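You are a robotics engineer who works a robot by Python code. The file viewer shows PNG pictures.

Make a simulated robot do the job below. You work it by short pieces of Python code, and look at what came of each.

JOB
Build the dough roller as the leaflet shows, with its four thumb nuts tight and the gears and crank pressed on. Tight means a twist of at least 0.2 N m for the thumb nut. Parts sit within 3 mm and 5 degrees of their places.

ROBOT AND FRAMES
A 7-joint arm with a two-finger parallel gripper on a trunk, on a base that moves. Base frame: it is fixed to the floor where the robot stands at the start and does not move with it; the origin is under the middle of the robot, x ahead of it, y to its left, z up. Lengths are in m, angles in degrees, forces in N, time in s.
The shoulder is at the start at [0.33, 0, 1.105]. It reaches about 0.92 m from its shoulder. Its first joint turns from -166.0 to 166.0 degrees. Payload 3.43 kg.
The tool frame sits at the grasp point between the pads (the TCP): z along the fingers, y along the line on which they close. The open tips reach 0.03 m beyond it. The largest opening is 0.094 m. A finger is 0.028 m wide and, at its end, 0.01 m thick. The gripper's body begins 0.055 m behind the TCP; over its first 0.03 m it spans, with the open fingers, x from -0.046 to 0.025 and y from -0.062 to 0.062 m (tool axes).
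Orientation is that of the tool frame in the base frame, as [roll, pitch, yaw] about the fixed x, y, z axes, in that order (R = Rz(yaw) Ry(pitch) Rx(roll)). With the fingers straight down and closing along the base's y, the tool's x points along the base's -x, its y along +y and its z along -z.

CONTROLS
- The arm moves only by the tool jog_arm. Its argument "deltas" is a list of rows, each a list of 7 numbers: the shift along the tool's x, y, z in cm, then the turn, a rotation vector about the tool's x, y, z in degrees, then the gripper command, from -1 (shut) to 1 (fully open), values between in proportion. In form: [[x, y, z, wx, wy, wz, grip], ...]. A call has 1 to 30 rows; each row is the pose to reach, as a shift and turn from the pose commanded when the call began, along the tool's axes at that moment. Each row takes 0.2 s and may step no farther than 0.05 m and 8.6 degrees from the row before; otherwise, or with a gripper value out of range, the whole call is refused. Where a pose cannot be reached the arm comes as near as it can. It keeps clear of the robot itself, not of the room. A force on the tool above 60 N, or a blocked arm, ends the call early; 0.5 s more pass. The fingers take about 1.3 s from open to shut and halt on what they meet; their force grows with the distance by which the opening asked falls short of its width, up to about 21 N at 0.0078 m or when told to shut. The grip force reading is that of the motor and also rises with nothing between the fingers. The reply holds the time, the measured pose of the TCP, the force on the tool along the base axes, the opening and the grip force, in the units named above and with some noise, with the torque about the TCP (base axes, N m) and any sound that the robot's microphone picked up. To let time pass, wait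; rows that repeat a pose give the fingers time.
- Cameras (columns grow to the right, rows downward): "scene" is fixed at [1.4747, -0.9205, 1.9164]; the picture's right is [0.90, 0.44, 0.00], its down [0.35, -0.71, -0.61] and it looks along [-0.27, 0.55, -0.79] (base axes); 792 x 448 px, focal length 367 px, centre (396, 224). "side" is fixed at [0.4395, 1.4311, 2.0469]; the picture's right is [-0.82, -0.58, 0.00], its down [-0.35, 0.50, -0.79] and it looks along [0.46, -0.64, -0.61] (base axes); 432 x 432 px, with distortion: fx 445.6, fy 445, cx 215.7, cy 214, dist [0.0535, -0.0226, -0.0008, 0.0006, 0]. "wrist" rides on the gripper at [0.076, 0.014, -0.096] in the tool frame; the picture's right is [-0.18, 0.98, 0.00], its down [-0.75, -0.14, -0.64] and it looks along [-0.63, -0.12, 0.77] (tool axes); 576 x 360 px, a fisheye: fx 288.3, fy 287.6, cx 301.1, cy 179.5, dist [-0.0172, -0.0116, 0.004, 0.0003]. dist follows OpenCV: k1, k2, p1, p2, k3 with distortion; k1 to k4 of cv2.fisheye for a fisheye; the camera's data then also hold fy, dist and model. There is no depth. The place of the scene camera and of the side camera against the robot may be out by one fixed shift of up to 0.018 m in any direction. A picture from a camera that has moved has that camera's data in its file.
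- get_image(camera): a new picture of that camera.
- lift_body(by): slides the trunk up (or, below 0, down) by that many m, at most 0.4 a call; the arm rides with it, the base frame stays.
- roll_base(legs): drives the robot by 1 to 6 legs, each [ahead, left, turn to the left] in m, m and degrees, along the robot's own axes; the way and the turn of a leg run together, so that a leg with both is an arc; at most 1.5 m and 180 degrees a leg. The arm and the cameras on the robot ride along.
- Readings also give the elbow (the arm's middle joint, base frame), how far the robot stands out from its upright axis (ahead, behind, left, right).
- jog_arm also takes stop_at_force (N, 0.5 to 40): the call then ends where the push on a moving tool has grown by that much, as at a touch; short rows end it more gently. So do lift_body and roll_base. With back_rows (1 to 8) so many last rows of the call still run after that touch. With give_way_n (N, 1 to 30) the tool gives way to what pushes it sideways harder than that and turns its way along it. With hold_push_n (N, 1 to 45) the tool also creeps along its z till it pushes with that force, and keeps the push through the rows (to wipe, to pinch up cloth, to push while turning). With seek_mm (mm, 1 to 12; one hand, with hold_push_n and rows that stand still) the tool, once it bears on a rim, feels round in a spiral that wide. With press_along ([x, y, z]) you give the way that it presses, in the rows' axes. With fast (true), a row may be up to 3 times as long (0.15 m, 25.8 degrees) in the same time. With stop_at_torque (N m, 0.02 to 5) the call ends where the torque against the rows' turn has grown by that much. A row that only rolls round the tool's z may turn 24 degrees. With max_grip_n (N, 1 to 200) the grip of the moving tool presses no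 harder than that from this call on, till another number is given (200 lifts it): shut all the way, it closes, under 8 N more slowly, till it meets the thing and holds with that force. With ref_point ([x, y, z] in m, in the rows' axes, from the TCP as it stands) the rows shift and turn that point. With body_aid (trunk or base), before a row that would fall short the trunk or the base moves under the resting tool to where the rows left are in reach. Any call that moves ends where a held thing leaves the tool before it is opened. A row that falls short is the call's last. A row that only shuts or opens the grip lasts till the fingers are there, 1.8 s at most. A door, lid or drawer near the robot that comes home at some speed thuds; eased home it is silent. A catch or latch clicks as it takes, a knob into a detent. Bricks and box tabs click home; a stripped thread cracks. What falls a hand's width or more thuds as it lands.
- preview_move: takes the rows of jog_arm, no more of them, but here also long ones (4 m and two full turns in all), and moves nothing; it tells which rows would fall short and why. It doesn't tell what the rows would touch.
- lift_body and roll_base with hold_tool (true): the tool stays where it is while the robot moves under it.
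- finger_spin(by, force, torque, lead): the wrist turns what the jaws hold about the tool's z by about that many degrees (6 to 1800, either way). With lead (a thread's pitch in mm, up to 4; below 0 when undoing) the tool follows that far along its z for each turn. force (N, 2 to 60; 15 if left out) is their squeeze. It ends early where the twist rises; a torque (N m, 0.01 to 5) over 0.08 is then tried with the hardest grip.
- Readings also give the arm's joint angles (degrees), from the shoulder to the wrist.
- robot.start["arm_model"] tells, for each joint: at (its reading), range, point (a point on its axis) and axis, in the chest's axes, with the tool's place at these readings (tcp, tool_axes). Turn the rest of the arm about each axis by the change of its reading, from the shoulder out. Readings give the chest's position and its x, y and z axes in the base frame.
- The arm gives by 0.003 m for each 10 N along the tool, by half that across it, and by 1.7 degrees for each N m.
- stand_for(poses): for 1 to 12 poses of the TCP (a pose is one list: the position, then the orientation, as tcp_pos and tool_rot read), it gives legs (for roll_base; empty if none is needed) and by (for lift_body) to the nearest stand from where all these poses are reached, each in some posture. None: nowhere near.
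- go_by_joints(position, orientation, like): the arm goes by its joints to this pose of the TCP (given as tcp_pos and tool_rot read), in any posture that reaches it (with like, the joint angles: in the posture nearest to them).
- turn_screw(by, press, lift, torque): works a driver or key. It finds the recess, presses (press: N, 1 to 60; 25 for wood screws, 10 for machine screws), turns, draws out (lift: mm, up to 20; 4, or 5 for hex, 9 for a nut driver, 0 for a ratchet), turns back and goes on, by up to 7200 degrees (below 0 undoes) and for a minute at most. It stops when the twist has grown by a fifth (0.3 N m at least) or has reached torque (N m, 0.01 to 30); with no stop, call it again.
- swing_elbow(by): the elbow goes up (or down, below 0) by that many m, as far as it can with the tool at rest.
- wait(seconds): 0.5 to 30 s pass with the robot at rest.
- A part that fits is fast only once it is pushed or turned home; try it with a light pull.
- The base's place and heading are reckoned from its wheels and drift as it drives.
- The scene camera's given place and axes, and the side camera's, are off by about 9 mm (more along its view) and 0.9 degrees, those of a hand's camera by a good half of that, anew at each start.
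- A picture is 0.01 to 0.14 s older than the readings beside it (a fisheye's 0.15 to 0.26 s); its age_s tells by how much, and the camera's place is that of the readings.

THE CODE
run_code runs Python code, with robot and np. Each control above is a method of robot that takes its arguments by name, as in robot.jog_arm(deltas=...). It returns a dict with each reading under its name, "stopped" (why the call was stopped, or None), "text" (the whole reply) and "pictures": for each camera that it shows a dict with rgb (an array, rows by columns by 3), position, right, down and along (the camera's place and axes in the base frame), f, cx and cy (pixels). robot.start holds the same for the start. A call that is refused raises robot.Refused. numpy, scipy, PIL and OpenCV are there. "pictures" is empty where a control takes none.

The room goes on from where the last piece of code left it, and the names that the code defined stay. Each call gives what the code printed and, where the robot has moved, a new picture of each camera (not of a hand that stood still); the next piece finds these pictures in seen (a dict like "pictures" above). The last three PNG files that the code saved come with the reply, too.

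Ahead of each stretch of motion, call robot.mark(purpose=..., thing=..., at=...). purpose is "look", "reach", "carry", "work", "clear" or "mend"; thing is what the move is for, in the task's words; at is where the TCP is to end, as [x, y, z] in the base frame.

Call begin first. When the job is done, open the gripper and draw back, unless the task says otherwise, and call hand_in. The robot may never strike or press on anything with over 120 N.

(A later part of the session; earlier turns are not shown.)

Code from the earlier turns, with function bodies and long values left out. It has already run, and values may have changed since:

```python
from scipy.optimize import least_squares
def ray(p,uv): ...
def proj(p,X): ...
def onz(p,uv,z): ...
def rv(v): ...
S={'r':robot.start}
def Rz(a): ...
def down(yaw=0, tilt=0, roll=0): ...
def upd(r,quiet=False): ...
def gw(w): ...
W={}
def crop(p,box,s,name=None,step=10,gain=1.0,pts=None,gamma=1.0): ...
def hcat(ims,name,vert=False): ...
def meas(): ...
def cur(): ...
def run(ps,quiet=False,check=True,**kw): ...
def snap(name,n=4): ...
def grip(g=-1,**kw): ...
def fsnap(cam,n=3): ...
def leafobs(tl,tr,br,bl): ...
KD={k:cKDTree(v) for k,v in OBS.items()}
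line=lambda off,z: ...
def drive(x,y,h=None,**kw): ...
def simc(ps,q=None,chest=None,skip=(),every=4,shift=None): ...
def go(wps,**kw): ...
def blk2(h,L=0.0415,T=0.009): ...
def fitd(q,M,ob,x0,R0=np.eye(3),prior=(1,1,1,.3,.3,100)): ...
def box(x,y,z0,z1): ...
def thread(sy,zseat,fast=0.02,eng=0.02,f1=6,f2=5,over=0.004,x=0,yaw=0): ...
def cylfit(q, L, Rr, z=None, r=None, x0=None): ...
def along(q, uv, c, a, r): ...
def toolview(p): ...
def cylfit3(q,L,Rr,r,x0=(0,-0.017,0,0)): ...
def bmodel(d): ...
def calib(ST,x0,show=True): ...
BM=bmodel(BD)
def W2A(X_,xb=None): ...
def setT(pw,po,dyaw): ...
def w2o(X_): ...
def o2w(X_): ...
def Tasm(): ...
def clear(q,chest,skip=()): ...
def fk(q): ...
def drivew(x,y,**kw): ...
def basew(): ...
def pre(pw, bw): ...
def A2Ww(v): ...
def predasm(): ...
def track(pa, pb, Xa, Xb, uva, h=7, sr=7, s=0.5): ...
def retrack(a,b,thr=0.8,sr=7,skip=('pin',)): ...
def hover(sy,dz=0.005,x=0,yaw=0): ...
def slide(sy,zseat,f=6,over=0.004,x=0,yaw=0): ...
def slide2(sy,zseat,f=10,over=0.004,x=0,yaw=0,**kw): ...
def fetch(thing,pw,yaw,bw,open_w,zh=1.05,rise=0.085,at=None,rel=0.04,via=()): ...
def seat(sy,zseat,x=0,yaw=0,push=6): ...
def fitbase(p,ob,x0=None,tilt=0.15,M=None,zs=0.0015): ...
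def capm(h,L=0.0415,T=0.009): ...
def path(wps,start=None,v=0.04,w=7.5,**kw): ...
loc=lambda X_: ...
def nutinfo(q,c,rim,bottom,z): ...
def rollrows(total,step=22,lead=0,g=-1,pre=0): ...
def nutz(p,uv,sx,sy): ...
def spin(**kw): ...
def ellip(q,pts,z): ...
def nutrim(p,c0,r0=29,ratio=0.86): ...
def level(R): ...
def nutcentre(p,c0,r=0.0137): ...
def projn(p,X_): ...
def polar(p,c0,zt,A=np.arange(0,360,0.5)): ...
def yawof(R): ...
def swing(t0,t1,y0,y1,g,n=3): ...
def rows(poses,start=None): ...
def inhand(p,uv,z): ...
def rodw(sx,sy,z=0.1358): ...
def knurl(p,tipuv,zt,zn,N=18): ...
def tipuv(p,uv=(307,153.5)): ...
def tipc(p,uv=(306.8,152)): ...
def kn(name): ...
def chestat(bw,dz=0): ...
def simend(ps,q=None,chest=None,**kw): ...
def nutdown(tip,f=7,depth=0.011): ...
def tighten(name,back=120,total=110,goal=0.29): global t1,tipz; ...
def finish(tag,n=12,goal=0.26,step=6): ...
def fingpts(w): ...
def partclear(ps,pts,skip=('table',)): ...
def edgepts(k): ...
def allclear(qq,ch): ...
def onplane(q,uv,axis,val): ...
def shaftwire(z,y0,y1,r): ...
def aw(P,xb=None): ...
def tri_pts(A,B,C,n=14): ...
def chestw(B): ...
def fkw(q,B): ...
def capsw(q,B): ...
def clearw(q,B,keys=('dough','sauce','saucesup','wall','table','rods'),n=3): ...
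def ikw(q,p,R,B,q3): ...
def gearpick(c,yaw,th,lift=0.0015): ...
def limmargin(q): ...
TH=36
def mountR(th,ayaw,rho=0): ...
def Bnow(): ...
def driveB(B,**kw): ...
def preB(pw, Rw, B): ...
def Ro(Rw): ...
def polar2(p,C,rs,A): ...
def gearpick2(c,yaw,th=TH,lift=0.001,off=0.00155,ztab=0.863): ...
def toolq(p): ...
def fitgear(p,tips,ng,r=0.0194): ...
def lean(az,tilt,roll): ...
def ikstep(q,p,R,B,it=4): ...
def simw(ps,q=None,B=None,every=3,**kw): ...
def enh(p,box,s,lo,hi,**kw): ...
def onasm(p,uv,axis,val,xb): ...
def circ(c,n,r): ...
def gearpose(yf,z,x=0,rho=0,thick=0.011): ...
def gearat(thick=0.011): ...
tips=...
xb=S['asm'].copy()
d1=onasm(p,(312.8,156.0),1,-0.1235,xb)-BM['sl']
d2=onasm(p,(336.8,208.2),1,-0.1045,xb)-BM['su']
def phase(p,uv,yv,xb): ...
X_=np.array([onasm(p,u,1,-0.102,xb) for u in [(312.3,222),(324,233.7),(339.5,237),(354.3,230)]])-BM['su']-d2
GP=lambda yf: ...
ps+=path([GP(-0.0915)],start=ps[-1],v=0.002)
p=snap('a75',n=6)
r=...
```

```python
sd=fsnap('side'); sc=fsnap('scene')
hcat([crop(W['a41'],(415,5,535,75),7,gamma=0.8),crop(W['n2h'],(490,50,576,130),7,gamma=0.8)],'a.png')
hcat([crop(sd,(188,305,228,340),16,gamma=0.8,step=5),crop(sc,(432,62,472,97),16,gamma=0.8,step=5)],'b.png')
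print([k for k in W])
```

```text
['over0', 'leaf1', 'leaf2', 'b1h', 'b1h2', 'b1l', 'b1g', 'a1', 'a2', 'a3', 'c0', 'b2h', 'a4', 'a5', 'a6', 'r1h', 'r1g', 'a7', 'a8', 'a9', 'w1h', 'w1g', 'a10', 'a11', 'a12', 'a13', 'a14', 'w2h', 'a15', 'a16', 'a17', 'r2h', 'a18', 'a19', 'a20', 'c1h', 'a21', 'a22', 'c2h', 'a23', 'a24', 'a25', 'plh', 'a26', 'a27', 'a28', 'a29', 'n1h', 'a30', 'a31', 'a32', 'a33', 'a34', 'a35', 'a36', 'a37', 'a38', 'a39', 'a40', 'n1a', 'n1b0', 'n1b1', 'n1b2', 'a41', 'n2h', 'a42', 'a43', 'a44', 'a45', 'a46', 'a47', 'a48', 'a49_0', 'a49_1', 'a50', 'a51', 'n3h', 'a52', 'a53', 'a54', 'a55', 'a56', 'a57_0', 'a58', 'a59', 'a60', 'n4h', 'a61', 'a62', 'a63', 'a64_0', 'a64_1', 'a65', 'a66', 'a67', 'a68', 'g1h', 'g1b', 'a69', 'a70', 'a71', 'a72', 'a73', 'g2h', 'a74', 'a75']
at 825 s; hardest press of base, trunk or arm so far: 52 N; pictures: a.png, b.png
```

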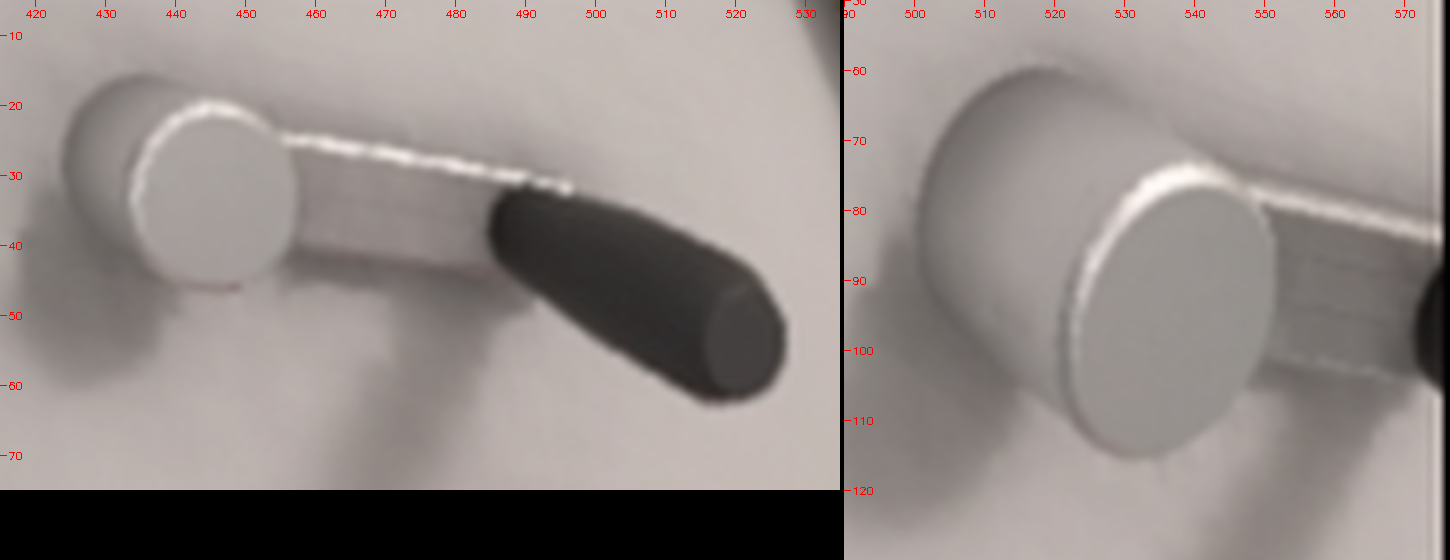

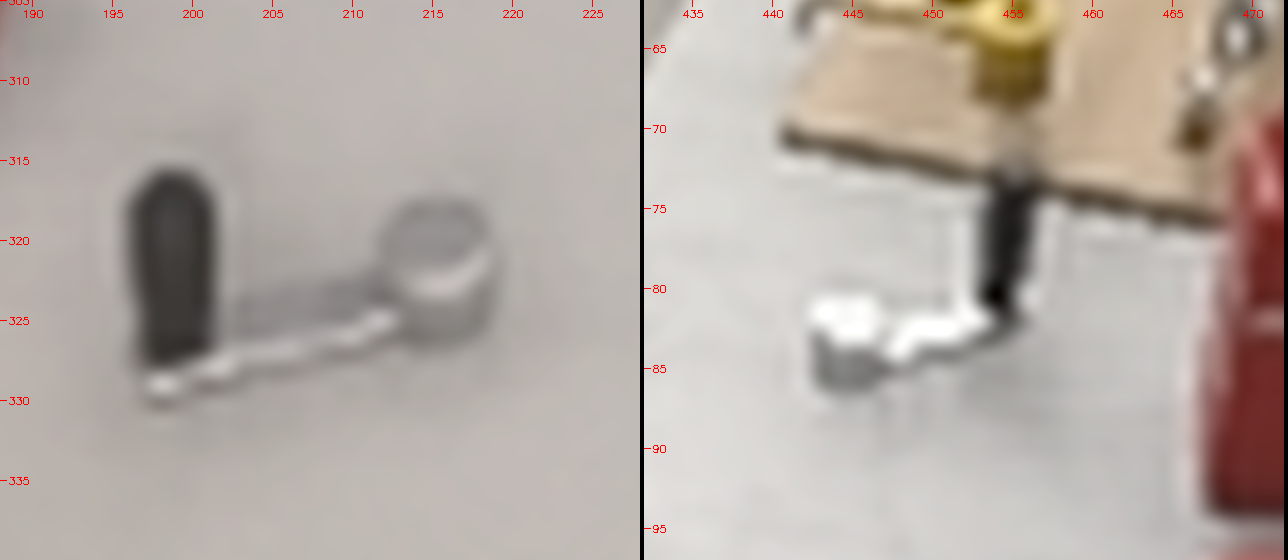

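```python
pa,pb=W['a41'],W['n2h']
ra=[(445.5,19.3),(438,23),(433.7,33),(437,42),(445,46.3),(453.5,43),(457.3,33),(454.5,24.5)]
rb=[(540,73.3),(528,80),(521.5,95),(523,109),(532,115.5),(544,109),(551.5,92),(550,81)]
def circfit(obs,x0):
    def f(x):
        n=rv(np.r_[x[4:6],0])@[0,0,1.]; out=[]
        for p,uvs in obs:
            for uv in uvs:
                d=ray(p,uv); s=((x[:3]-p['position'])@n)/(d@n); out.append((np.linalg.norm(p['position']+s*d-x[:3])-x[3])*1000)
        return out
    s=least_squares(f,x0,x_scale=[.001]*4+[.02]*2); return s.x,np.std(s.fun)
x,e=circfit([(pa,ra),(pb,rb)],[1.04,0.64,0.88,0.012,0,0]); print(x,np.degrees(x[4:]),e)
hub=x[:3]
# bottom rim
for p,uv in ((pa,[(424,28),(428,19),(435,15.5)]),(pb,[(500.5,82),(505,67),(517,59.5)])):
    for z in (0.858,0.861,0.864): X_=onz(p,uv,z); print(z,np.linalg.norm(X_[:,:2]-hub[:2],axis=1).round(4))
# arm edges
for z in (0.864,0.868,0.872,0.876,0.88):
    A=onz(pa,[(457,24.7),(496,31.8)],z); Bq=onz(pb,[(549,77.8),(574,83.2)],z); d=A[1]-A[0]; d/=np.linalg.norm(d); n=np.array([-d[1],d[0],0])
    A2=onz(pa,[(458,40.3),(486,43.6)],z); B2_=onz(pb,[(551,101),(570,104.5)],z)
    print(z,'az',np.degrees(np.arctan2(d[1],d[0])).round(1),((A-hub)@n).round(4),((Bq-hub)@n).round(4),((A2-hub)@n).round(4),((B2_-hub)@n).round(4),'len',((A[1]-hub)@d).round(4))
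for z in (0.91,0.915,0.92): print(z,onz(pa,[(521.3,53.8)],z)-hub, 'handle foot',onz(pa,[(491,38)],z-0.045)-hub)
nutw=np.array([0.9896,0.5301,0]); print('hub world',Rz(5.39)@(hub-nutw)+[0.934,0.575,0])
```

```text
[ 1.0415  0.6372  0.8829  0.0113 -0.0111 -0.0283] [-0.6386 -1.6195] 0.2842662307675505
0.858 [0.0093 0.0087 0.0106]
0.861 [0.0104 0.0099 0.011 ]
0.864 [0.0117 0.0112 0.0115]
0.858 [0.0079 0.0068 0.0105]
0.861 [0.0095 0.0094 0.0108]
0.864 [0.0116 0.012  0.0118]
0.864 az 47.9 [0.0056 0.0056] [0.0047 0.0051] [-0.0089 -0.008 ] [-0.01   -0.0103] len 0.0655
0.868 az 47.9 [0.0062 0.0062] [0.0059 0.0063] [-0.0081 -0.0072] [-0.0083 -0.0086] len 0.0624
0.872 az 47.9 [0.0067 0.0067] [0.0071 0.0075] [-0.0073 -0.0064] [-0.0066 -0.0069] len 0.0594
0.876 az 47.9 [0.0073 0.0073] [0.0083 0.0086] [-0.0065 -0.0056] [-0.0049 -0.0052] len 0.0563
0.88 az 47.9 [0.0078 0.0078] [0.0095 0.0098] [-0.0057 -0.0048] [-0.0033 -0.0035] len 0.0533
0.91 [0.0424 0.0445 0.0271] handle foot [ 0.041   0.0433 -0.0179]
0.915 [0.0385 0.0417 0.0321] handle foot [ 0.0379  0.0411 -0.0129]
0.92 [0.0346 0.039  0.0371] handle foot [ 0.0348  0.0389 -0.0079]
hub world [0.9756 0.6865 0.8829]
at 825 s; hardest press of base, trunk or arm so far: 52 N; pictures: none, as the robot has not moved
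```

```python
hubw=np.array([0.9756,0.6865]); azc=53.3-180
def crankpick(c,az,lift=0.004,ztab=0.862): 
    R=down(az,-TH); return np.r_[c[:2],ztab+lift]-R@np.array([-0.013,0,0.0293]),R
tpc,Rpc=crankpick(hubw,azc); ALL=('dough','sauce','wall','table','rods','red','pump','yel')
for B3 in ([0.45,-0.18,70,1.398],[0.48,-0.14,65,1.398]):
    for q3 in (100,115):
        qq,e=ikw([-20,70,q3,70,-60,-60,130],tpc,Rpc,B3,q3); print(B3,np.round(qq),'%.4f'%e,clearw(qq,B3,keys=ALL,n=2))
B3=[0.47,-0.15,67,1.398]
t,R=cur(); tw=o2w(t); pp,Rr=preB([0.92,0.58,1.085],lean(azc,28,25),B3); print(o2w(pp))
azp=azc-(B3[2]-Bnow()[2]); print(azp)
wp=[(w2o(tw+[0.003,-0.045,0.006]),None,gw(0.045)),(w2o([1.115,-0.585,1.02]),Ro(lean(-105,42,125)),None),(w2o([1.09,-0.56,1.075]),Ro(lean(-160,30,75)),None),(pp,Rr,None)]
ps=path(wp,v=0.035,w=8.45,blend=0.02); print(len(ps)); q=simw(ps,every=4,keys=ALL); print(robot.preview_move(deltas=rows(ps[:30]))['text'][:200])
def sweep(q,B0,B1,n=8,keys=ALL,pts=None):
    B0=np.array(B0,float);B1=np.array(B1,float); th=np.radians(B1[2]-B0[2]); V=lambda a:np.array([[np.sin(a),-(1-np.cos(a))],[1-np.cos(a),np.sin(a)]])/a if abs(a)>1e-4 else np.eye(2)
    d=np.linalg.solve(V(th),(Rz(-B0[2])@np.r_[B1[:2]-B0[:2],0])[:2])
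    for f in np.linspace(0,1,n+1):
        B=np.r_[B0[:2]+(Rz(B0[2])@np.r_[V(th*f)@d*f,0])[:2],B0[2]+np.degrees(th)*f,B0[3]]; t_,R_=fkw(q,B)[:2]
        X_=t_+(fingpts(0.045) if pts is None else pts)@R_.T; fc=min((round(float(KD[k].query(X_)[0].min()),3),k) for k in keys)
        print(B[:3].round(2),t_.round(3),clearw(q,B,keys=keys,n=1)[0],fc)
sweep(q,Bnow(),B3)
```

```text
[0.45, -0.18, 70, 1.398] [-12.  64. 100.  45. -54. -33. 142.] 0.0000 [(0.052, 'box', 'table'), (0.069, 'body', 'table')]
[0.45, -0.18, 70, 1.398] [ -8.  70. 115.  44. -65. -28. 136.] 0.0000 [(0.052, 'box', 'table'), (0.069, 'body', 'table')]
[0.48, -0.14, 65, 1.398] [-31.  61. 100.  65. -41. -41. 135.] 0.0000 [(0.052, 'box', 'table'), (0.069, 'body', 'table')]
[0.48, -0.14, 65, 1.398] [-26.  71. 115.  64. -47. -34. 122.] 0.0000 [(0.052, 'box', 'table'), (0.069, 'body', 'table')]
[ 1.0902 -0.7802  1.085 ]
-212.7783041979026
52
0 [ 1.126 -0.508  0.95 ] [ -28.   69.  111.   48.  -61. -110. -134.] e0.000 (0.06, 'cam', 'table')
4 [ 1.124 -0.548  0.972] [ -26.   73.  113.   57.  -63. -109. -124.] e0.000 (0.092, 'upper', 'bracket')
8 [ 1.12  -0.565  0.994] [ -28.   79.  116.   70.  -65. -105. -112.] e0.000 (0.077, 'upper', 'bracket')
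12 [ 1.115 -0.579  1.017] [ -31.   84.  118.   82.  -65. -100.  -96.] e0.000 (0.063, 'upper', 'bracket')
16 [ 1.11 -0.58  1.03] [-32.  89. 120.  90. -64. -96. -83.] e0.000 (0.051, 'upper', 'bracket')
20 [ 1.105 -0.575  1.042] [-34.  93. 122.  99. -61. -90. -68.] e0.000 (0.038, 'upper', 'bracket')
24 [ 1.1   -0.57   1.053] [-38.  97. 123. 107. -58. -83. -52.] e0.000 (0.023, 'upper', 'bracket')
28 [ 1.095 -0.566  1.064] [-42. 101. 123. 112. -57. -75. -35.] e0.000 (0.008, 'upper', 'bracket')
32 [ 1.091 -0.57   1.074] [-44. 105. 123. 115. -57. -67. -16.] e0.000 (-0.0, 'upper', 'bracket')
36 [ 1.09  -0.614  1.077] [-40. 106. 123. 116. -55. -63.   1.] e0.000 (0.009, 'upper', 'bracket')
40 [ 1.09  -0.661  1.08 ] [-35. 107. 124. 114. -54. -58.  18.] e0.000 (0.017, 'upper', 'bracket')
44 [ 1.09  -0.708  1.082] [-31. 108. 124. 111. -57. -51.  38.] e0.000 (0.028, 'upper', 'bracket')
48 [ 1.09  -0.755  1.084] [-26. 108. 126. 105. -63. -44.  62.] e0.000 (0.042, 'upper', 'bracket')
51 [ 1.09  -0.78   1.085] [-24. 108. 126. 101. -69. -40.  78.] e0.000 (0.05, 'upper', 'bracket')
worst (-0.0, 'upper', 'bracket')
every row is in reach
[  0.33  -0.38 -19.08] [ 1.09  -0.78   1.085] (0.05, 'upper', 'bracket') (0.185, 'table')
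[ 0.37 -0.37 -8.32] [ 1.186 -0.618  1.085] (0.05, 'upper', 'bracket') (0.146, 'rods')
[ 0.4  -0.35  2.44] [ 1.25  -0.441  1.085] (0.05, 'upper', 'bracket') (0.094, 'sauce')
[ 0.42 -0.32 13.2 ] [ 1.279 -0.255  1.085] (0.05, 'upper', 'bracket') (0.041, 'dough')
[ 0.45 -0.29 23.96] [ 1.273 -0.067  1.085] (0.05, 'upper', 'bracket') (0.009, 'dough')
[ 0.46 -0.26 34.72] [1.232 0.117 1.085] (0.05, 'upper', 'bracket') (0.055, 'dough')
[ 0.47 -0.22 45.48] [1.158 0.29  1.085] (0.05, 'upper', 'bracket') (0.084, 'pump')
[ 0.47 -0.19 56.24] [1.053 0.446 1.085] (0.05, 'upper', 'bracket') (0.184, 'pump')
[ 0.47 -0.15 67.  ] [0.92  0.58  1.085] (0.05, 'upper', 'bracket') (0.176, 'red')
at 825 s; hardest press of base, trunk or arm so far: 52 N; pictures: scene, wrist, side
```

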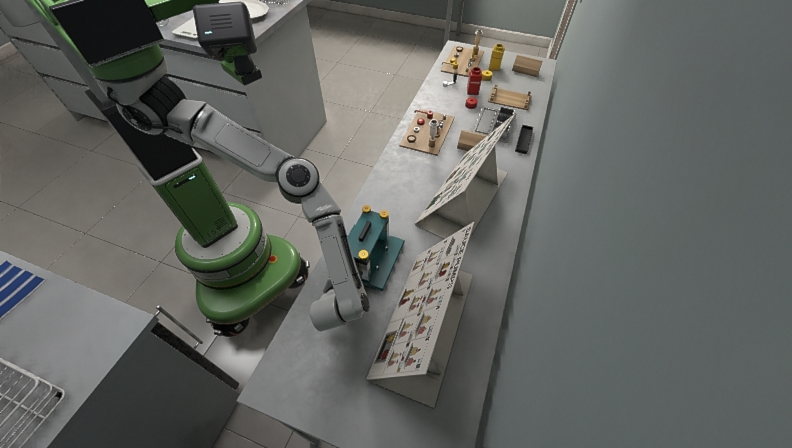

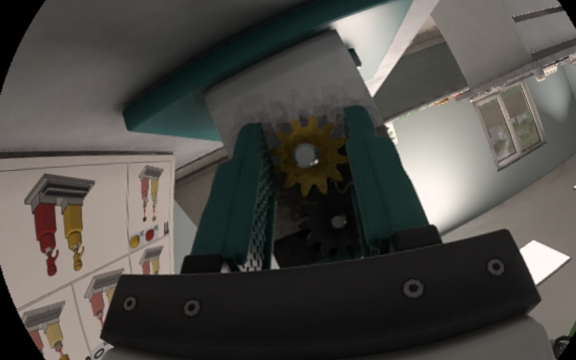

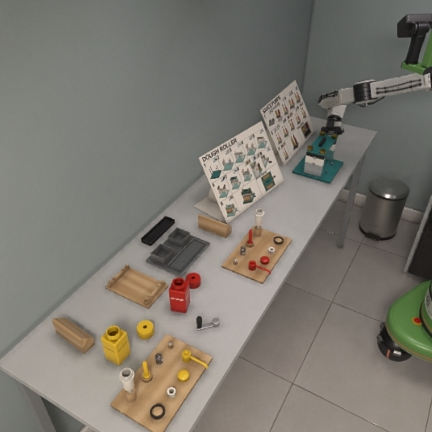

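```python
def jwps(q0,q1,B,n=6,g=None):
    out=[]
    for f in np.linspace(0,1,n+1)[1:]:
        t_,R_=fkw(np.array(q0)+(np.array(q1)-np.array(q0))*f,B)[:2]; out.append((w2o(t_),Ro(R_),g))
    return out
B=Bnow(); B3=[0.40,-0.10,65,1.398]
for q3 in (100,115):
    qq,e=ikw([-20,70,q3,70,-60,-60,130],tpc,Rpc,B3,q3); print(B3,np.round(qq),'%.4f'%e,clearw(qq,B3,keys=ALL,n=2))
t,R=cur(); tw=o2w(t); q=np.array(S['r']['joint angles'])
qa,e=ikw(q,tw+[0.003,-0.045,0.012],Rz(-S['T'][2])@R,B,q[2]); 
pp,Rr=preB([0.94,0.47,1.075],lean(azc+5,22,30),B3); print(o2w(pp))
qb,e=ikw([-20,85,105,85,-55,-50,100],o2w(pp),Rz(-S['T'][2])@Rr,B,108); print(np.round(qb),e)
wp=[(w2o(tw+[0.003,-0.045,0.012]),None,gw(0.045))]+jwps(qa,qb,B)
ps=path(wp,v=0.035,w=8.45,blend=0.01); print(len(ps)); q=simw(ps,every=4,keys=ALL); print(robot.preview_move(deltas=rows(ps[:30]))['text'][:200]); print(partclear(ps[3:],fingpts(0.045)))
sweep(q,B,B3)
```

```text
[0.4, -0.1, 65, 1.398] [-18.  63. 100.  60. -39. -43. 125.] 0.0000 [(0.052, 'box', 'table'), (0.069, 'body', 'table')]
[0.4, -0.1, 65, 1.398] [-13.  72. 115.  59. -47. -37. 114.] 0.0000 [(0.052, 'box', 'table'), (0.069, 'body', 'table')]
[ 0.9538 -0.8595  1.075 ]
[-15.  91. 108. 106. -63. -72.  58.] 1.0499067482480364e-12
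33
0 [ 1.126 -0.508  0.953] [ -28.   70.  111.   49.  -61. -111. -134.] e0.000 (0.062, 'cam', 'table')
4 [ 1.133 -0.575  0.966] [ -23.   73.  112.   53.  -64. -107. -114.] e0.000 (0.1, 'upper', 'bracket')
8 [ 1.133 -0.626  0.976] [ -21.   77.  113.   61.  -66. -101.  -88.] e0.000 (0.098, 'upper', 'bracket')
12 [ 1.124 -0.678  0.989] [-20.  80. 114.  69. -67. -94. -63.] e0.000 (0.097, 'upper', 'bracket')
16 [ 1.106 -0.728  1.004] [-18.  84. 114.  77. -67. -88. -38.] e0.000 (0.097, 'upper', 'bracket')
20 [ 1.077 -0.773  1.022] [-17.  87. 114.  85. -67. -82. -13.] e0.000 (0.098, 'upper', 'bracket')
24 [ 1.038 -0.811  1.041] [-15.  91. 114.  93. -66. -77.  11.] e0.000 (0.1, 'upper', 'bracket')
28 [ 0.993 -0.841  1.06 ] [-13.  94. 114. 101. -66. -71.  35.] e0.000 (0.102, 'upper', 'bracket')
32 [ 0.954 -0.86   1.075] [-12.  97. 114. 106. -66. -66.  55.] e0.000 (0.104, 'upper', 'bracket')
worst (0.062, 'cam', 'table')
every row is in reach
[((0.082, 0), 'rods'), ((0.128, 1), 'sauce'), ((0.136, 3), 'saucesup')]
[  0.33  -0.38 -19.08] [ 0.954 -0.86   1.075] (0.104, 'upper', 'bracket') (0.184, 'table')
[ 0.36 -0.36 -8.57] [ 1.061 -0.713  1.075] (0.104, 'upper', 'bracket') (0.175, 'table')
[ 0.39 -0.33  1.94] [ 1.14  -0.549  1.075] (0.104, 'upper', 'bracket') (0.077, 'rods')
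[ 0.41 -0.29 12.45] [ 1.188 -0.373  1.075] (0.104, 'box', 'rods') (0.073, 'rods')
[ 0.42 -0.25 22.96] [ 1.202 -0.192  1.075] (0.104, 'upper', 'bracket') (0.059, 'dough')
[ 0.43 -0.21 33.47] [ 1.184 -0.011  1.075] (0.104, 'upper', 'bracket') (0.081, 'dough')
[ 0.42 -0.18 43.98] [1.133 0.163 1.075] (0.104, 'upper', 'bracket') (0.063, 'pump')
[ 0.42 -0.14 54.49] [1.05  0.325 1.075] (0.104, 'upper', 'bracket') (0.081, 'pump')
[ 0.4 -0.1 65. ] [0.94  0.47  1.075] (0.104, 'upper', 'bracket') (0.175, 'table')
at 825 s; hardest press of base, trunk or arm so far: 52 N; pictures: scene, wrist, side
```

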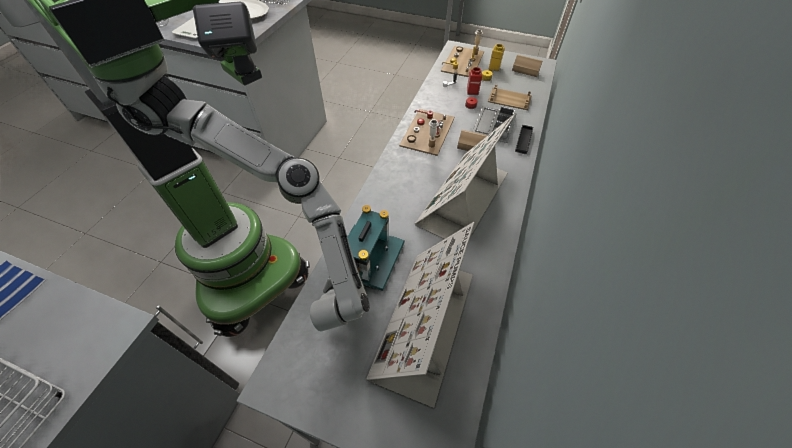

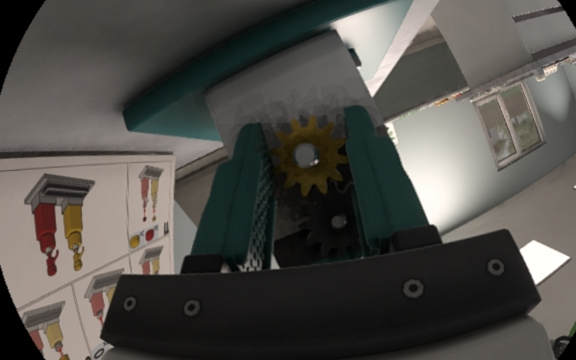

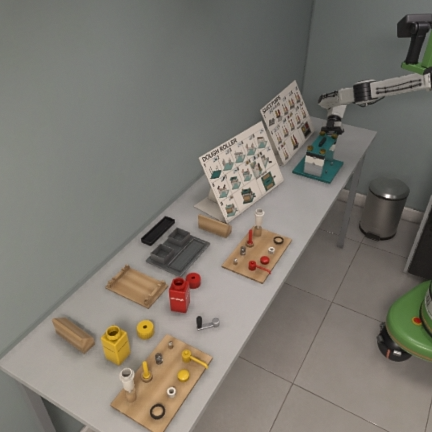

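```python
t,R=cur(); tw=o2w(t)
robot.mark(purpose='clear',thing='brass gear',at=list(w2o(tw+[0.003,-0.045,0.012])))
grip(gw(0.048),quiet=True)
robot.mark(purpose='reach',thing='crank',at=list(w2o(tpc)))
pp,Rr=preB([0.90,0.49,1.08],lean(azc+15,20,45),B3)
qb,e=ikw([-20,85,105,85,-55,-50,60],o2w(pp),Rz(-S['T'][2])@Rr,B,108); print(np.round(qb),e,o2w(pp))
wp=[(w2o(tw+[0.003,-0.045,0.012]),None,gw(0.045))]+jwps(qa,qb,B)
ps=path(wp,v=0.035,w=8.45,blend=0.01); print(len(ps)); q=simw(ps,every=40,keys=ALL); sweep(q,B,B3,n=6)
r=run(ps); assert not r['stopped']; print(r['joint angles'])
p=snap('a76')
driveB(B3); upd(robot.wait(seconds=0.5),True)
p=snap('a77'); crop(p,(0,0,576,360),2,'k.png',step=50,gamma=0.8,pts=[proj(p,w2o(x)) for x in([0.9756,0.6865,0.883],[1.009,0.731,0.915],[1.089,0.236,0.995],[1.117,0.695,0.985])])
```

```text
[-20.  92. 108. 109. -65. -74.  37.] 4.217409915407219e-12 [ 0.9696 -0.8177  1.08  ]
30
0 [ 1.126 -0.508  0.953] [ -28.   70.  111.   49.  -61. -111. -134.] e0.000 (0.062, 'cam', 'table')
29 [ 0.97  -0.818  1.08 ] [-18.  96. 112. 108. -68. -69.  35.] e0.000 (0.088, 'upper', 'bracket')
worst (0.062, 'cam', 'table')
[  0.33  -0.38 -19.08] [ 0.97  -0.818  1.08 ] (0.088, 'upper', 'bracket') (0.186, 'table')
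[ 0.37 -0.35 -5.07] [ 1.096 -0.615  1.08 ] (0.088, 'upper', 'bracket') (0.135, 'rods')
[ 0.4  -0.3   8.95] [ 1.17  -0.388  1.08 ] (0.088, 'upper', 'bracket') (0.06, 'rods')
[ 0.42 -0.25 22.96] [ 1.186 -0.15   1.08 ] (0.088, 'upper', 'bracket') (0.072, 'dough')
[ 0.43 -0.2  36.97] [1.144 0.084 1.08 ] (0.088, 'upper', 'bracket') (0.124, 'dough')
[ 0.42 -0.15 50.99] [1.047 0.302 1.08 ] (0.088, 'upper', 'bracket') (0.077, 'pump')
[ 0.4 -0.1 65. ] [0.9  0.49 1.08] (0.088, 'upper', 'bracket') (0.179, 'table')
t=832.6 tcp [ 0.8801 -0.8662  1.0794] rot [165.5, -13.9, 24.5] F [0.4, -0.2, 0.3] T [-0.03, -0.02, -0.01] w 0.0456 gf 0.0 | stop: None
   >> hardest press of base, trunk or arm so far: 52 N
   >> stops so far: 2
   meas-cmd mm [-0.   1.4 -0.6] deg [-0.08  0.03  0.1 ]
[-18.1, 97.8, 112.5, 109.6, -68.5, -68.8, 33.5]
t=836.7 tcp [0.9634 0.4295 1.0787] rot [165.4, -13.9, 108.5] F [-0.8, -0.6, -0.5] T [0.02, 0.0, -0.01] w 0.0456 gf 0.0 | stop: None
   >> hardest press of base, trunk or arm so far: 52 N
   >> stops so far: 2
   >> cut short: leg 1
base now [ 0.401 -0.102 64.822  1.389]
at 837 s; hardest press of base, trunk or arm so far: 52 N; pictures: scene, wrist, side, k.png
```

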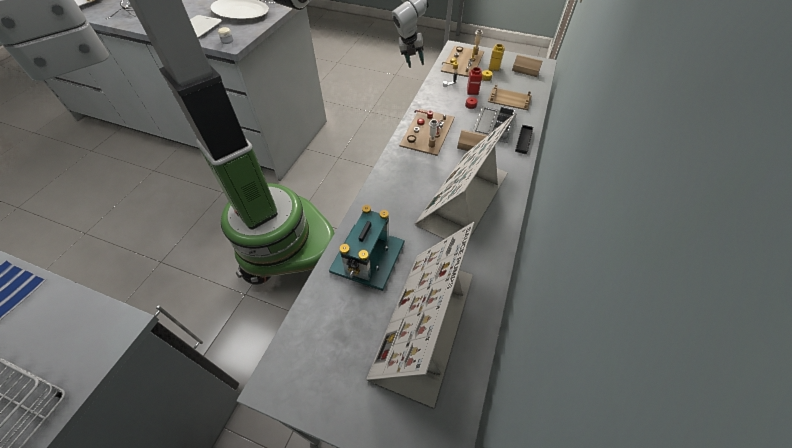

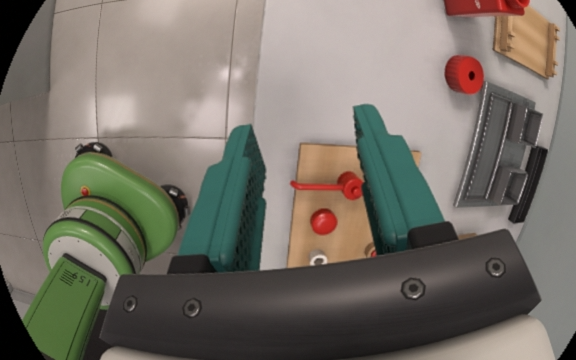

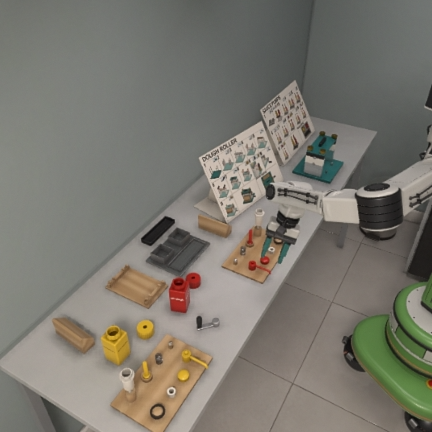

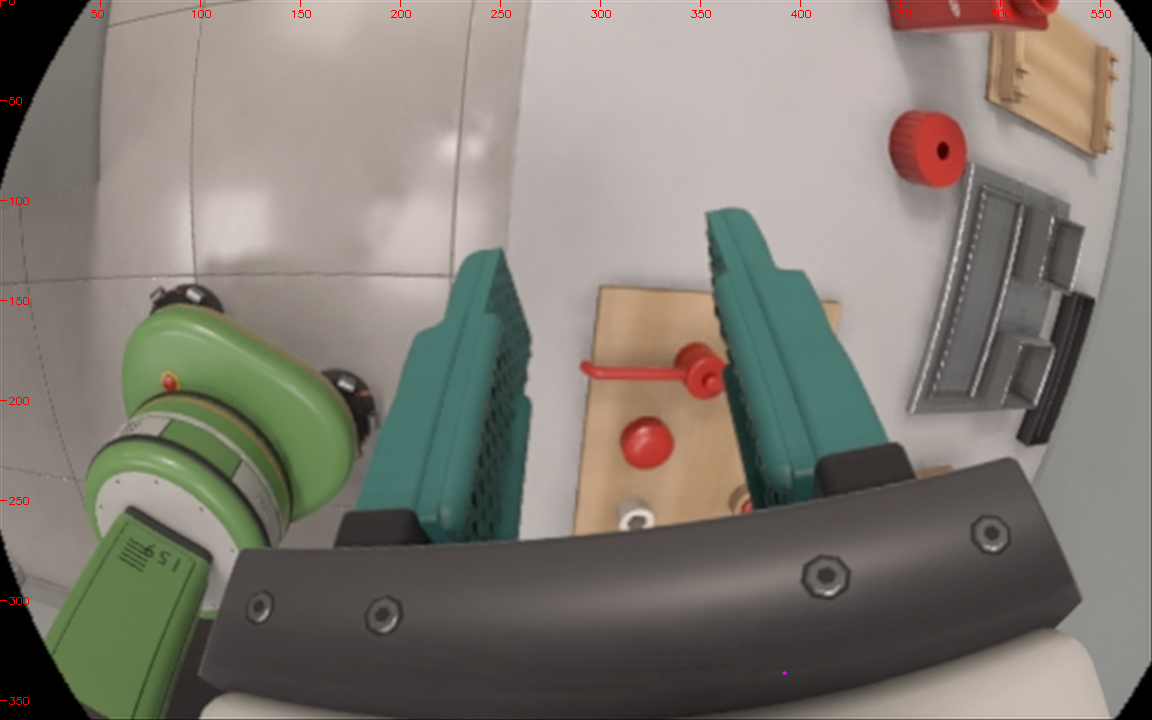

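```python
B=Bnow(); q=np.array(S['r']['joint angles'])
qb,e=ikw([-15,75,108,65,-45,-40,118],tpc+[-0.005,-0.01,0.075],Rpc,B,110); print(np.round(qb),e)
ps=path(jwps(q,qb,B,n=4,g=gw(0.045)),v=0.04,w=8.45,blend=0.01); simw(ps,every=4,keys=ALL); print(partclear(ps,fingpts(0.045),skip=()))
r=run(ps+[ps[-1]]*2); assert not r['stopped']; print(r['joint angles'])
p=snap('a78',n=6); crop(p,(0,0,576,360),2,'k.png',step=50,gamma=0.8,pts=[proj(p,w2o(x)) for x in([0.9756,0.6865,0.883],[1.009,0.731,0.915],[1.117,0.695,0.985])])
```

```text
[-20.  78. 110.  75. -48. -47. 114.] 6.5658687422382e-09
0 [0.913 0.494 1.072] [-18.  97. 113. 107. -67. -67.  39.] e0.000 (0.089, 'upper', 'bracket')
4 [0.965 0.596 1.02 ] [-15.  93. 120.  88. -60. -49.  76.] e0.000 (0.097, 'upper', 'bracket')
8 [0.967 0.671 0.972] [-13.  89. 127.  74. -56. -37. 101.] e0.000 (0.106, 'upper', 'bracket')
worst (0.089, 'upper', 'bracket')
[((0.075, 8), 'red'), ((0.078, 8), 'table'), ((0.272, 8), 'yel')]
t=840.3 tcp [1.0473 0.6107 0.9728] rot [179.8, -36.1, 46.9] F [0.3, -0.2, -0.3] T [0.0, -0.03, 0.01] w 0.0456 gf 0.0 | stop: None
   >> mean force: [0.2, 0.02, -0.01]
   >> hardest press of base, trunk or arm so far: 52 N
   >> stops so far: 2
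   meas-cmd mm [-0.7 -0.9  0.7] deg [-0.04 -0.21  0.1 ]
[-13.3, 89.4, 126.4, 74.4, -55.7, -37.1, 101.2]
at 840 s; hardest press of base, trunk or arm so far: 52 N; pictures: scene, wrist, side, k.png
```

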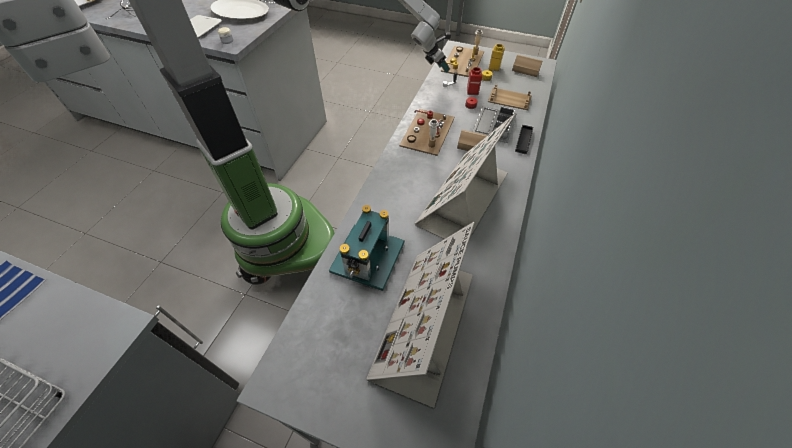

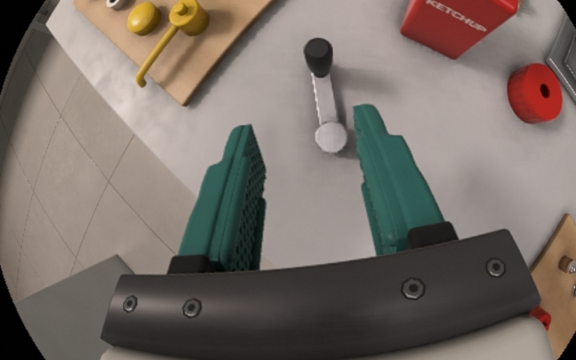

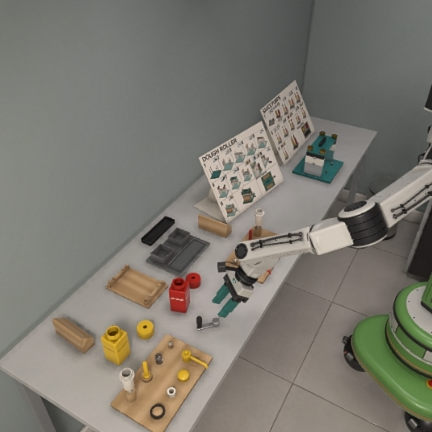

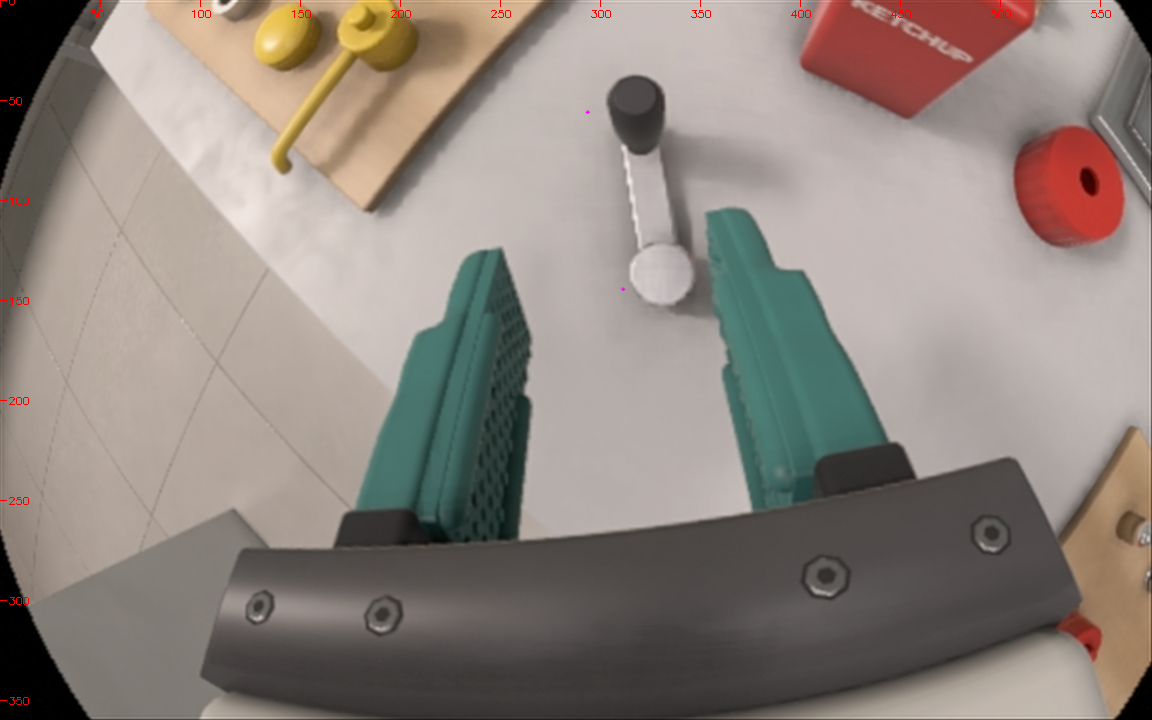

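```python
p=W['a78']; crop(p,(295,30,360,160),8,'l.png',gamma=1.3)
C=np.reshape(onz(p,[(330.5,136.8)],0.8825),3); print(C,o2w(C))
Lq=onz(p,[(311,76),(319.8,121)],0.871); Rq=onz(p,[(329.3,76),(337.4,120)],0.871)
for E in (Lq,Rq): d=E[0]-E[1]; print(np.degrees(np.arctan2(d[1],d[0])))
Hh=np.reshape(onz(p,[(317.3,48.5)],0.915),3); d=Hh-C; print(np.degrees(np.arctan2(d[1],d[0])),np.linalg.norm(d[:2]))
E=onz(p,[(46,23),(195,196),(275,266)],0.862); print(E, [np.degrees(np.arctan2(*(E[0]-E[k])[[1,0]]))-90 for k in (1,2)])
```

```text
[1.0719 0.6178 0.8825] [0.989  0.6806 0.8825]
47.87356514340736
46.87566269686447
45.33488772302801 0.054608741518000735
[[0.9824 1.0647 0.862 ]
 [0.9639 0.6804 0.862 ]
 [0.9603 0.589  0.862 ]] [np.float64(-2.749230010871912), np.float64(-2.6554556123572297)]
at 840 s; hardest press of base, trunk or arm so far: 52 N; pictures: l.png
```

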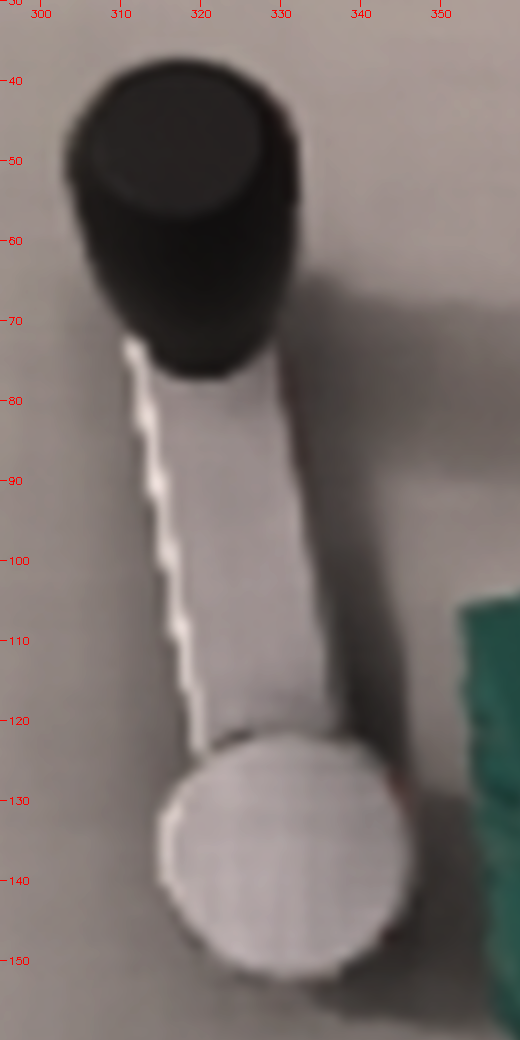

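```python
C=np.reshape(onz(W['a78'],[(330.7,136.9)],0.8825),3); setT(np.r_[hubw,0.8825],C,-7.9)
tg,Rg=crankpick(C,46.3-180,lift=0.003); print(tg)
go([(tg+[0,0,0.03],Rg,gw(0.04)),(tg+[0,0,0.008],Rg,None)],v=0.02,blend=0.01,quiet=True)
r=go([(tg,Rg,None)],v=0.004,stop_at_force=4)
grip(-1); ngc=meas()[1].T@np.array([0,0,-1.]); print(ngc)
p=snap('ch',n=6); crop(p,(240,0,380,200),5,'l.png',gamma=1.2)
```

```text
[1.0673 0.6128 0.8963]
t=842.8 tcp [1.0656 0.612  0.896 ] rot [179.8, -36.0, 46.3] F [-0.2, 0.6, 0.5] T [0.0, 0.0, 0.0] w 0.0405 gf 0.1 | stop: None
   >> hardest press of base, trunk or arm so far: 52 N
   >> stops so far: 2
   meas-cmd mm [-0.3 -0.1  0.5] deg [-0.1  -0.13 -0.09]
t=843.7 tcp [1.067  0.6138 0.8968] rot [179.7, -36.0, 46.4] F [0.8, 0.4, 0.9] T [-0.05, 0.02, 0.0] w 0.0227 gf 20.4 | stop: None
   >> mean force: [0.26, -0.3, 0.11]
   >> hardest press of base, trunk or arm so far: 52 N
   >> stops so far: 2
   meas-cmd mm [-0.6  0.6  0.7] deg [-0.17 -0.17 -0.05]
[-0.5877 -0.0042  0.8091]
at 844 s; hardest press of base, trunk or arm so far: 52 N; pictures: scene, wrist, side, l.png
```

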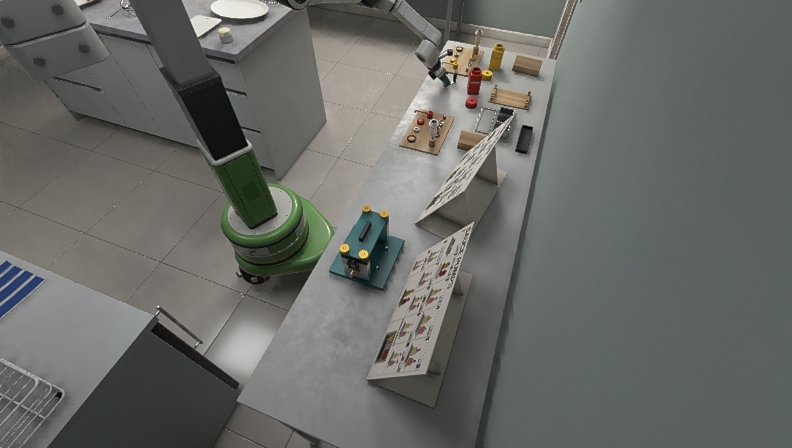

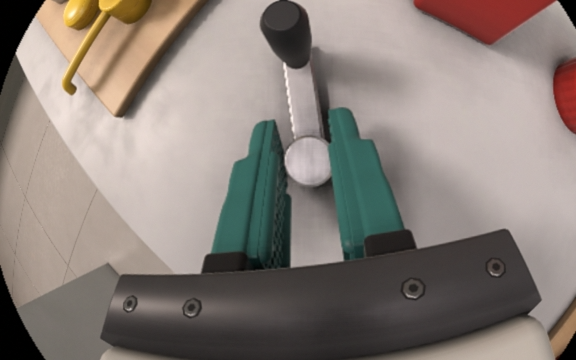

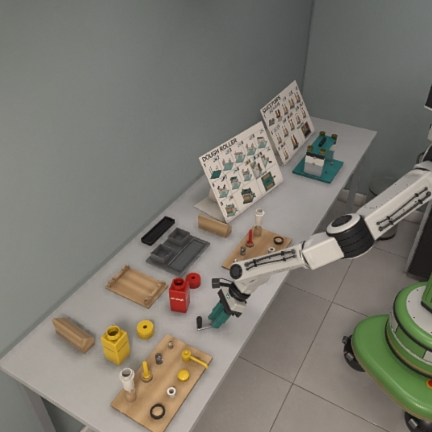

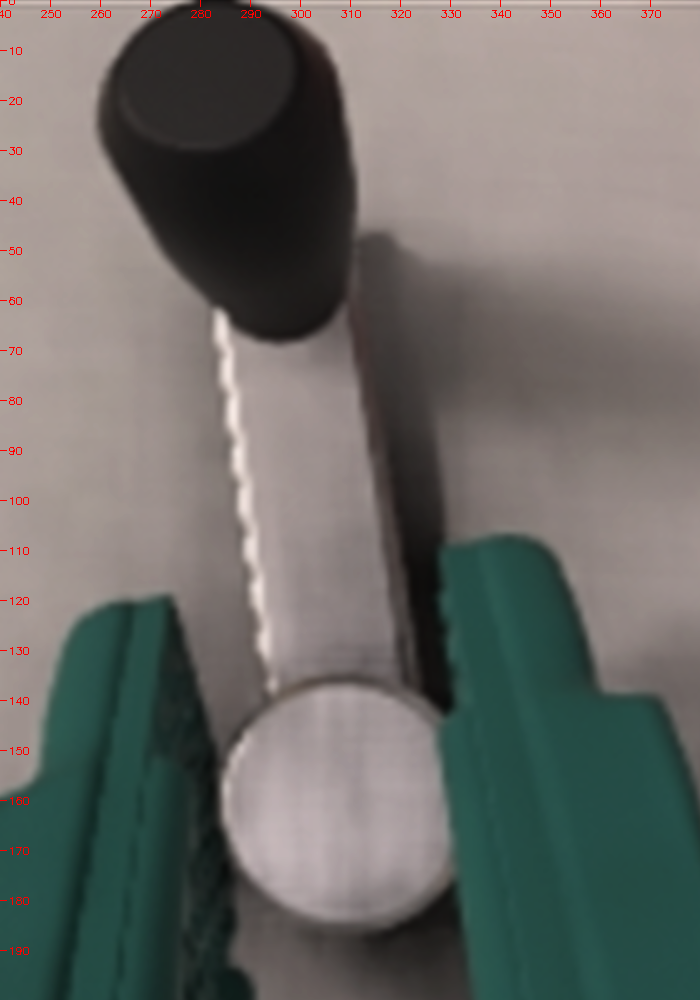

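```python
rim=[(309,135.3),(296,139),(286.8,149.5),(284.3,160),(288,173.5),(297,182.3),(310,186),(322,183),(322.5,139.3)]
yc,e=fitgear(W['ch'],rim,ngc,r=0.0115); print(yc,e,proj(toolq(W['ch']),yc),'top z',(meas()[0]+meas()[1]@yc)[2])
ua=np.cross(ngc,[0,-1,0]); ua/=np.linalg.norm(ua); print(ua)
def crankpts(yc,n,ua):
    P_=[yc+n*d+0.0115*(np.cos(a)*ua+np.sin(a)*np.cross(n,ua)) for d in(0,0.02) for a in np.arange(0,6.28,0.8)]
    P_+=[yc+n*0.02+ua*l for l in(0.03,0.045,0.064)]+[yc+n*d+ua*l for d in(-0.033,-0.01) for l in(0.047,0.065)]
    return np.array(P_)
CP=crankpts(yc,ngc,ua)
B=Bnow(); q=np.array(S['r']['joint angles']); t,R=cur(); tw=o2w(t); Rw=Rz(-S['T'][2])@R; B4=[0.335,-0.39,-19,B[3]]
qa,e=ikw(q,tw+[-0.005,-0.01,0.06],Rw,B,q[2]); qb,e=ikw([-18,98,112,110,-68,-69,33],np.array([0.885,0.49,1.125]),lean(azc+15,20,45),B,112); print(np.round(qb),e)
wp=[(w2o(tw+[-0.005,-0.01,0.06]),None,None)]+jwps(qa,qb,B,n=4)
ps=path(wp,v=0.04,w=8.45,blend=0.02); q=simw(ps,every=4,keys=ALL); print(partclear(ps,CP)); print(robot.preview_move(deltas=rows(ps))['text'][:200])
sweep(q,B,B4,pts=CP,n=10)
```

```text
[-0.0036  0.0005  0.0166] [ 0.03  0.11  0.03  0.   -0.07 -0.1   0.03  0.11 -0.15] [309.4514 160.6739] top z 0.8814674278333616
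[0.8091 0.     0.5877]
[-19. 106. 112. 112. -76. -66.  36.] 1.8544562831628853e-09
0 [0.97  0.678 0.917] [ -9.  80. 125.  62. -53. -35. 105.] e0.000 (0.071, 'box', 'table')
4 [0.961 0.613 1.015] [-17.  88. 115.  85. -58. -52.  84.] e0.000 (0.097, 'upper', 'bracket')
8 [0.908 0.516 1.103] [-22.  93. 105. 107. -66. -72.  50.] e0.000 (0.077, 'upper', 'bracket')
10 [0.885 0.49  1.125] [-23.  95. 102. 112. -69. -78.  40.] e0.000 (0.073, 'upper', 'bracket')
worst (0.071, 'box', 'table')
[((0.076, 0), 'red'), ((0.22, 0), 'yel'), ((0.265, 0), 'pump2')]
every row is in reach
[ 0.4  -0.11 66.  ] [0.885 0.49  1.125] (0.073, 'upper', 'bracket') (0.202, 'table')
[ 0.42 -0.14 57.5 ] [0.981 0.383 1.125] (0.073, 'upper', 'bracket') (0.175, 'pump')
[ 0.43 -0.17 49.  ] [1.061 0.264 1.125] (0.073, 'upper', 'bracket') (0.091, 'pump')
[ 0.43 -0.2  40.5 ] [1.122 0.134 1.125] (0.073, 'upper', 'bracket') (0.089, 'pump')
[ 0.43 -0.23 32.  ] [ 1.163 -0.004  1.125] (0.073, 'upper', 'bracket') (0.119, 'dough')
[ 0.42 -0.26 23.5 ] [ 1.183 -0.146  1.125] (0.073, 'upper', 'bracket') (0.085, 'dough')
[ 0.41 -0.29 15.  ] [ 1.182 -0.289  1.125] (0.073, 'upper', 'bracket') (0.083, 'rods')
[ 0.4  -0.32  6.5 ] [ 1.16  -0.431  1.125] (0.073, 'upper', 'bracket') (0.07, 'rods')
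[ 0.38 -0.35 -2.  ] [ 1.117 -0.568  1.125] (0.073, 'upper', 'bracket') (0.113, 'rods')
[  0.36  -0.37 -10.5 ] [ 1.054 -0.698  1.125] (0.073, 'upper', 'bracket') (0.202, 'table')
[  0.34  -0.39 -19.  ] [ 0.973 -0.816  1.125] (0.073, 'upper', 'bracket') (0.202, 'table')
at 844 s; hardest press of base, trunk or arm so far: 52 N; pictures: scene, wrist, side
```

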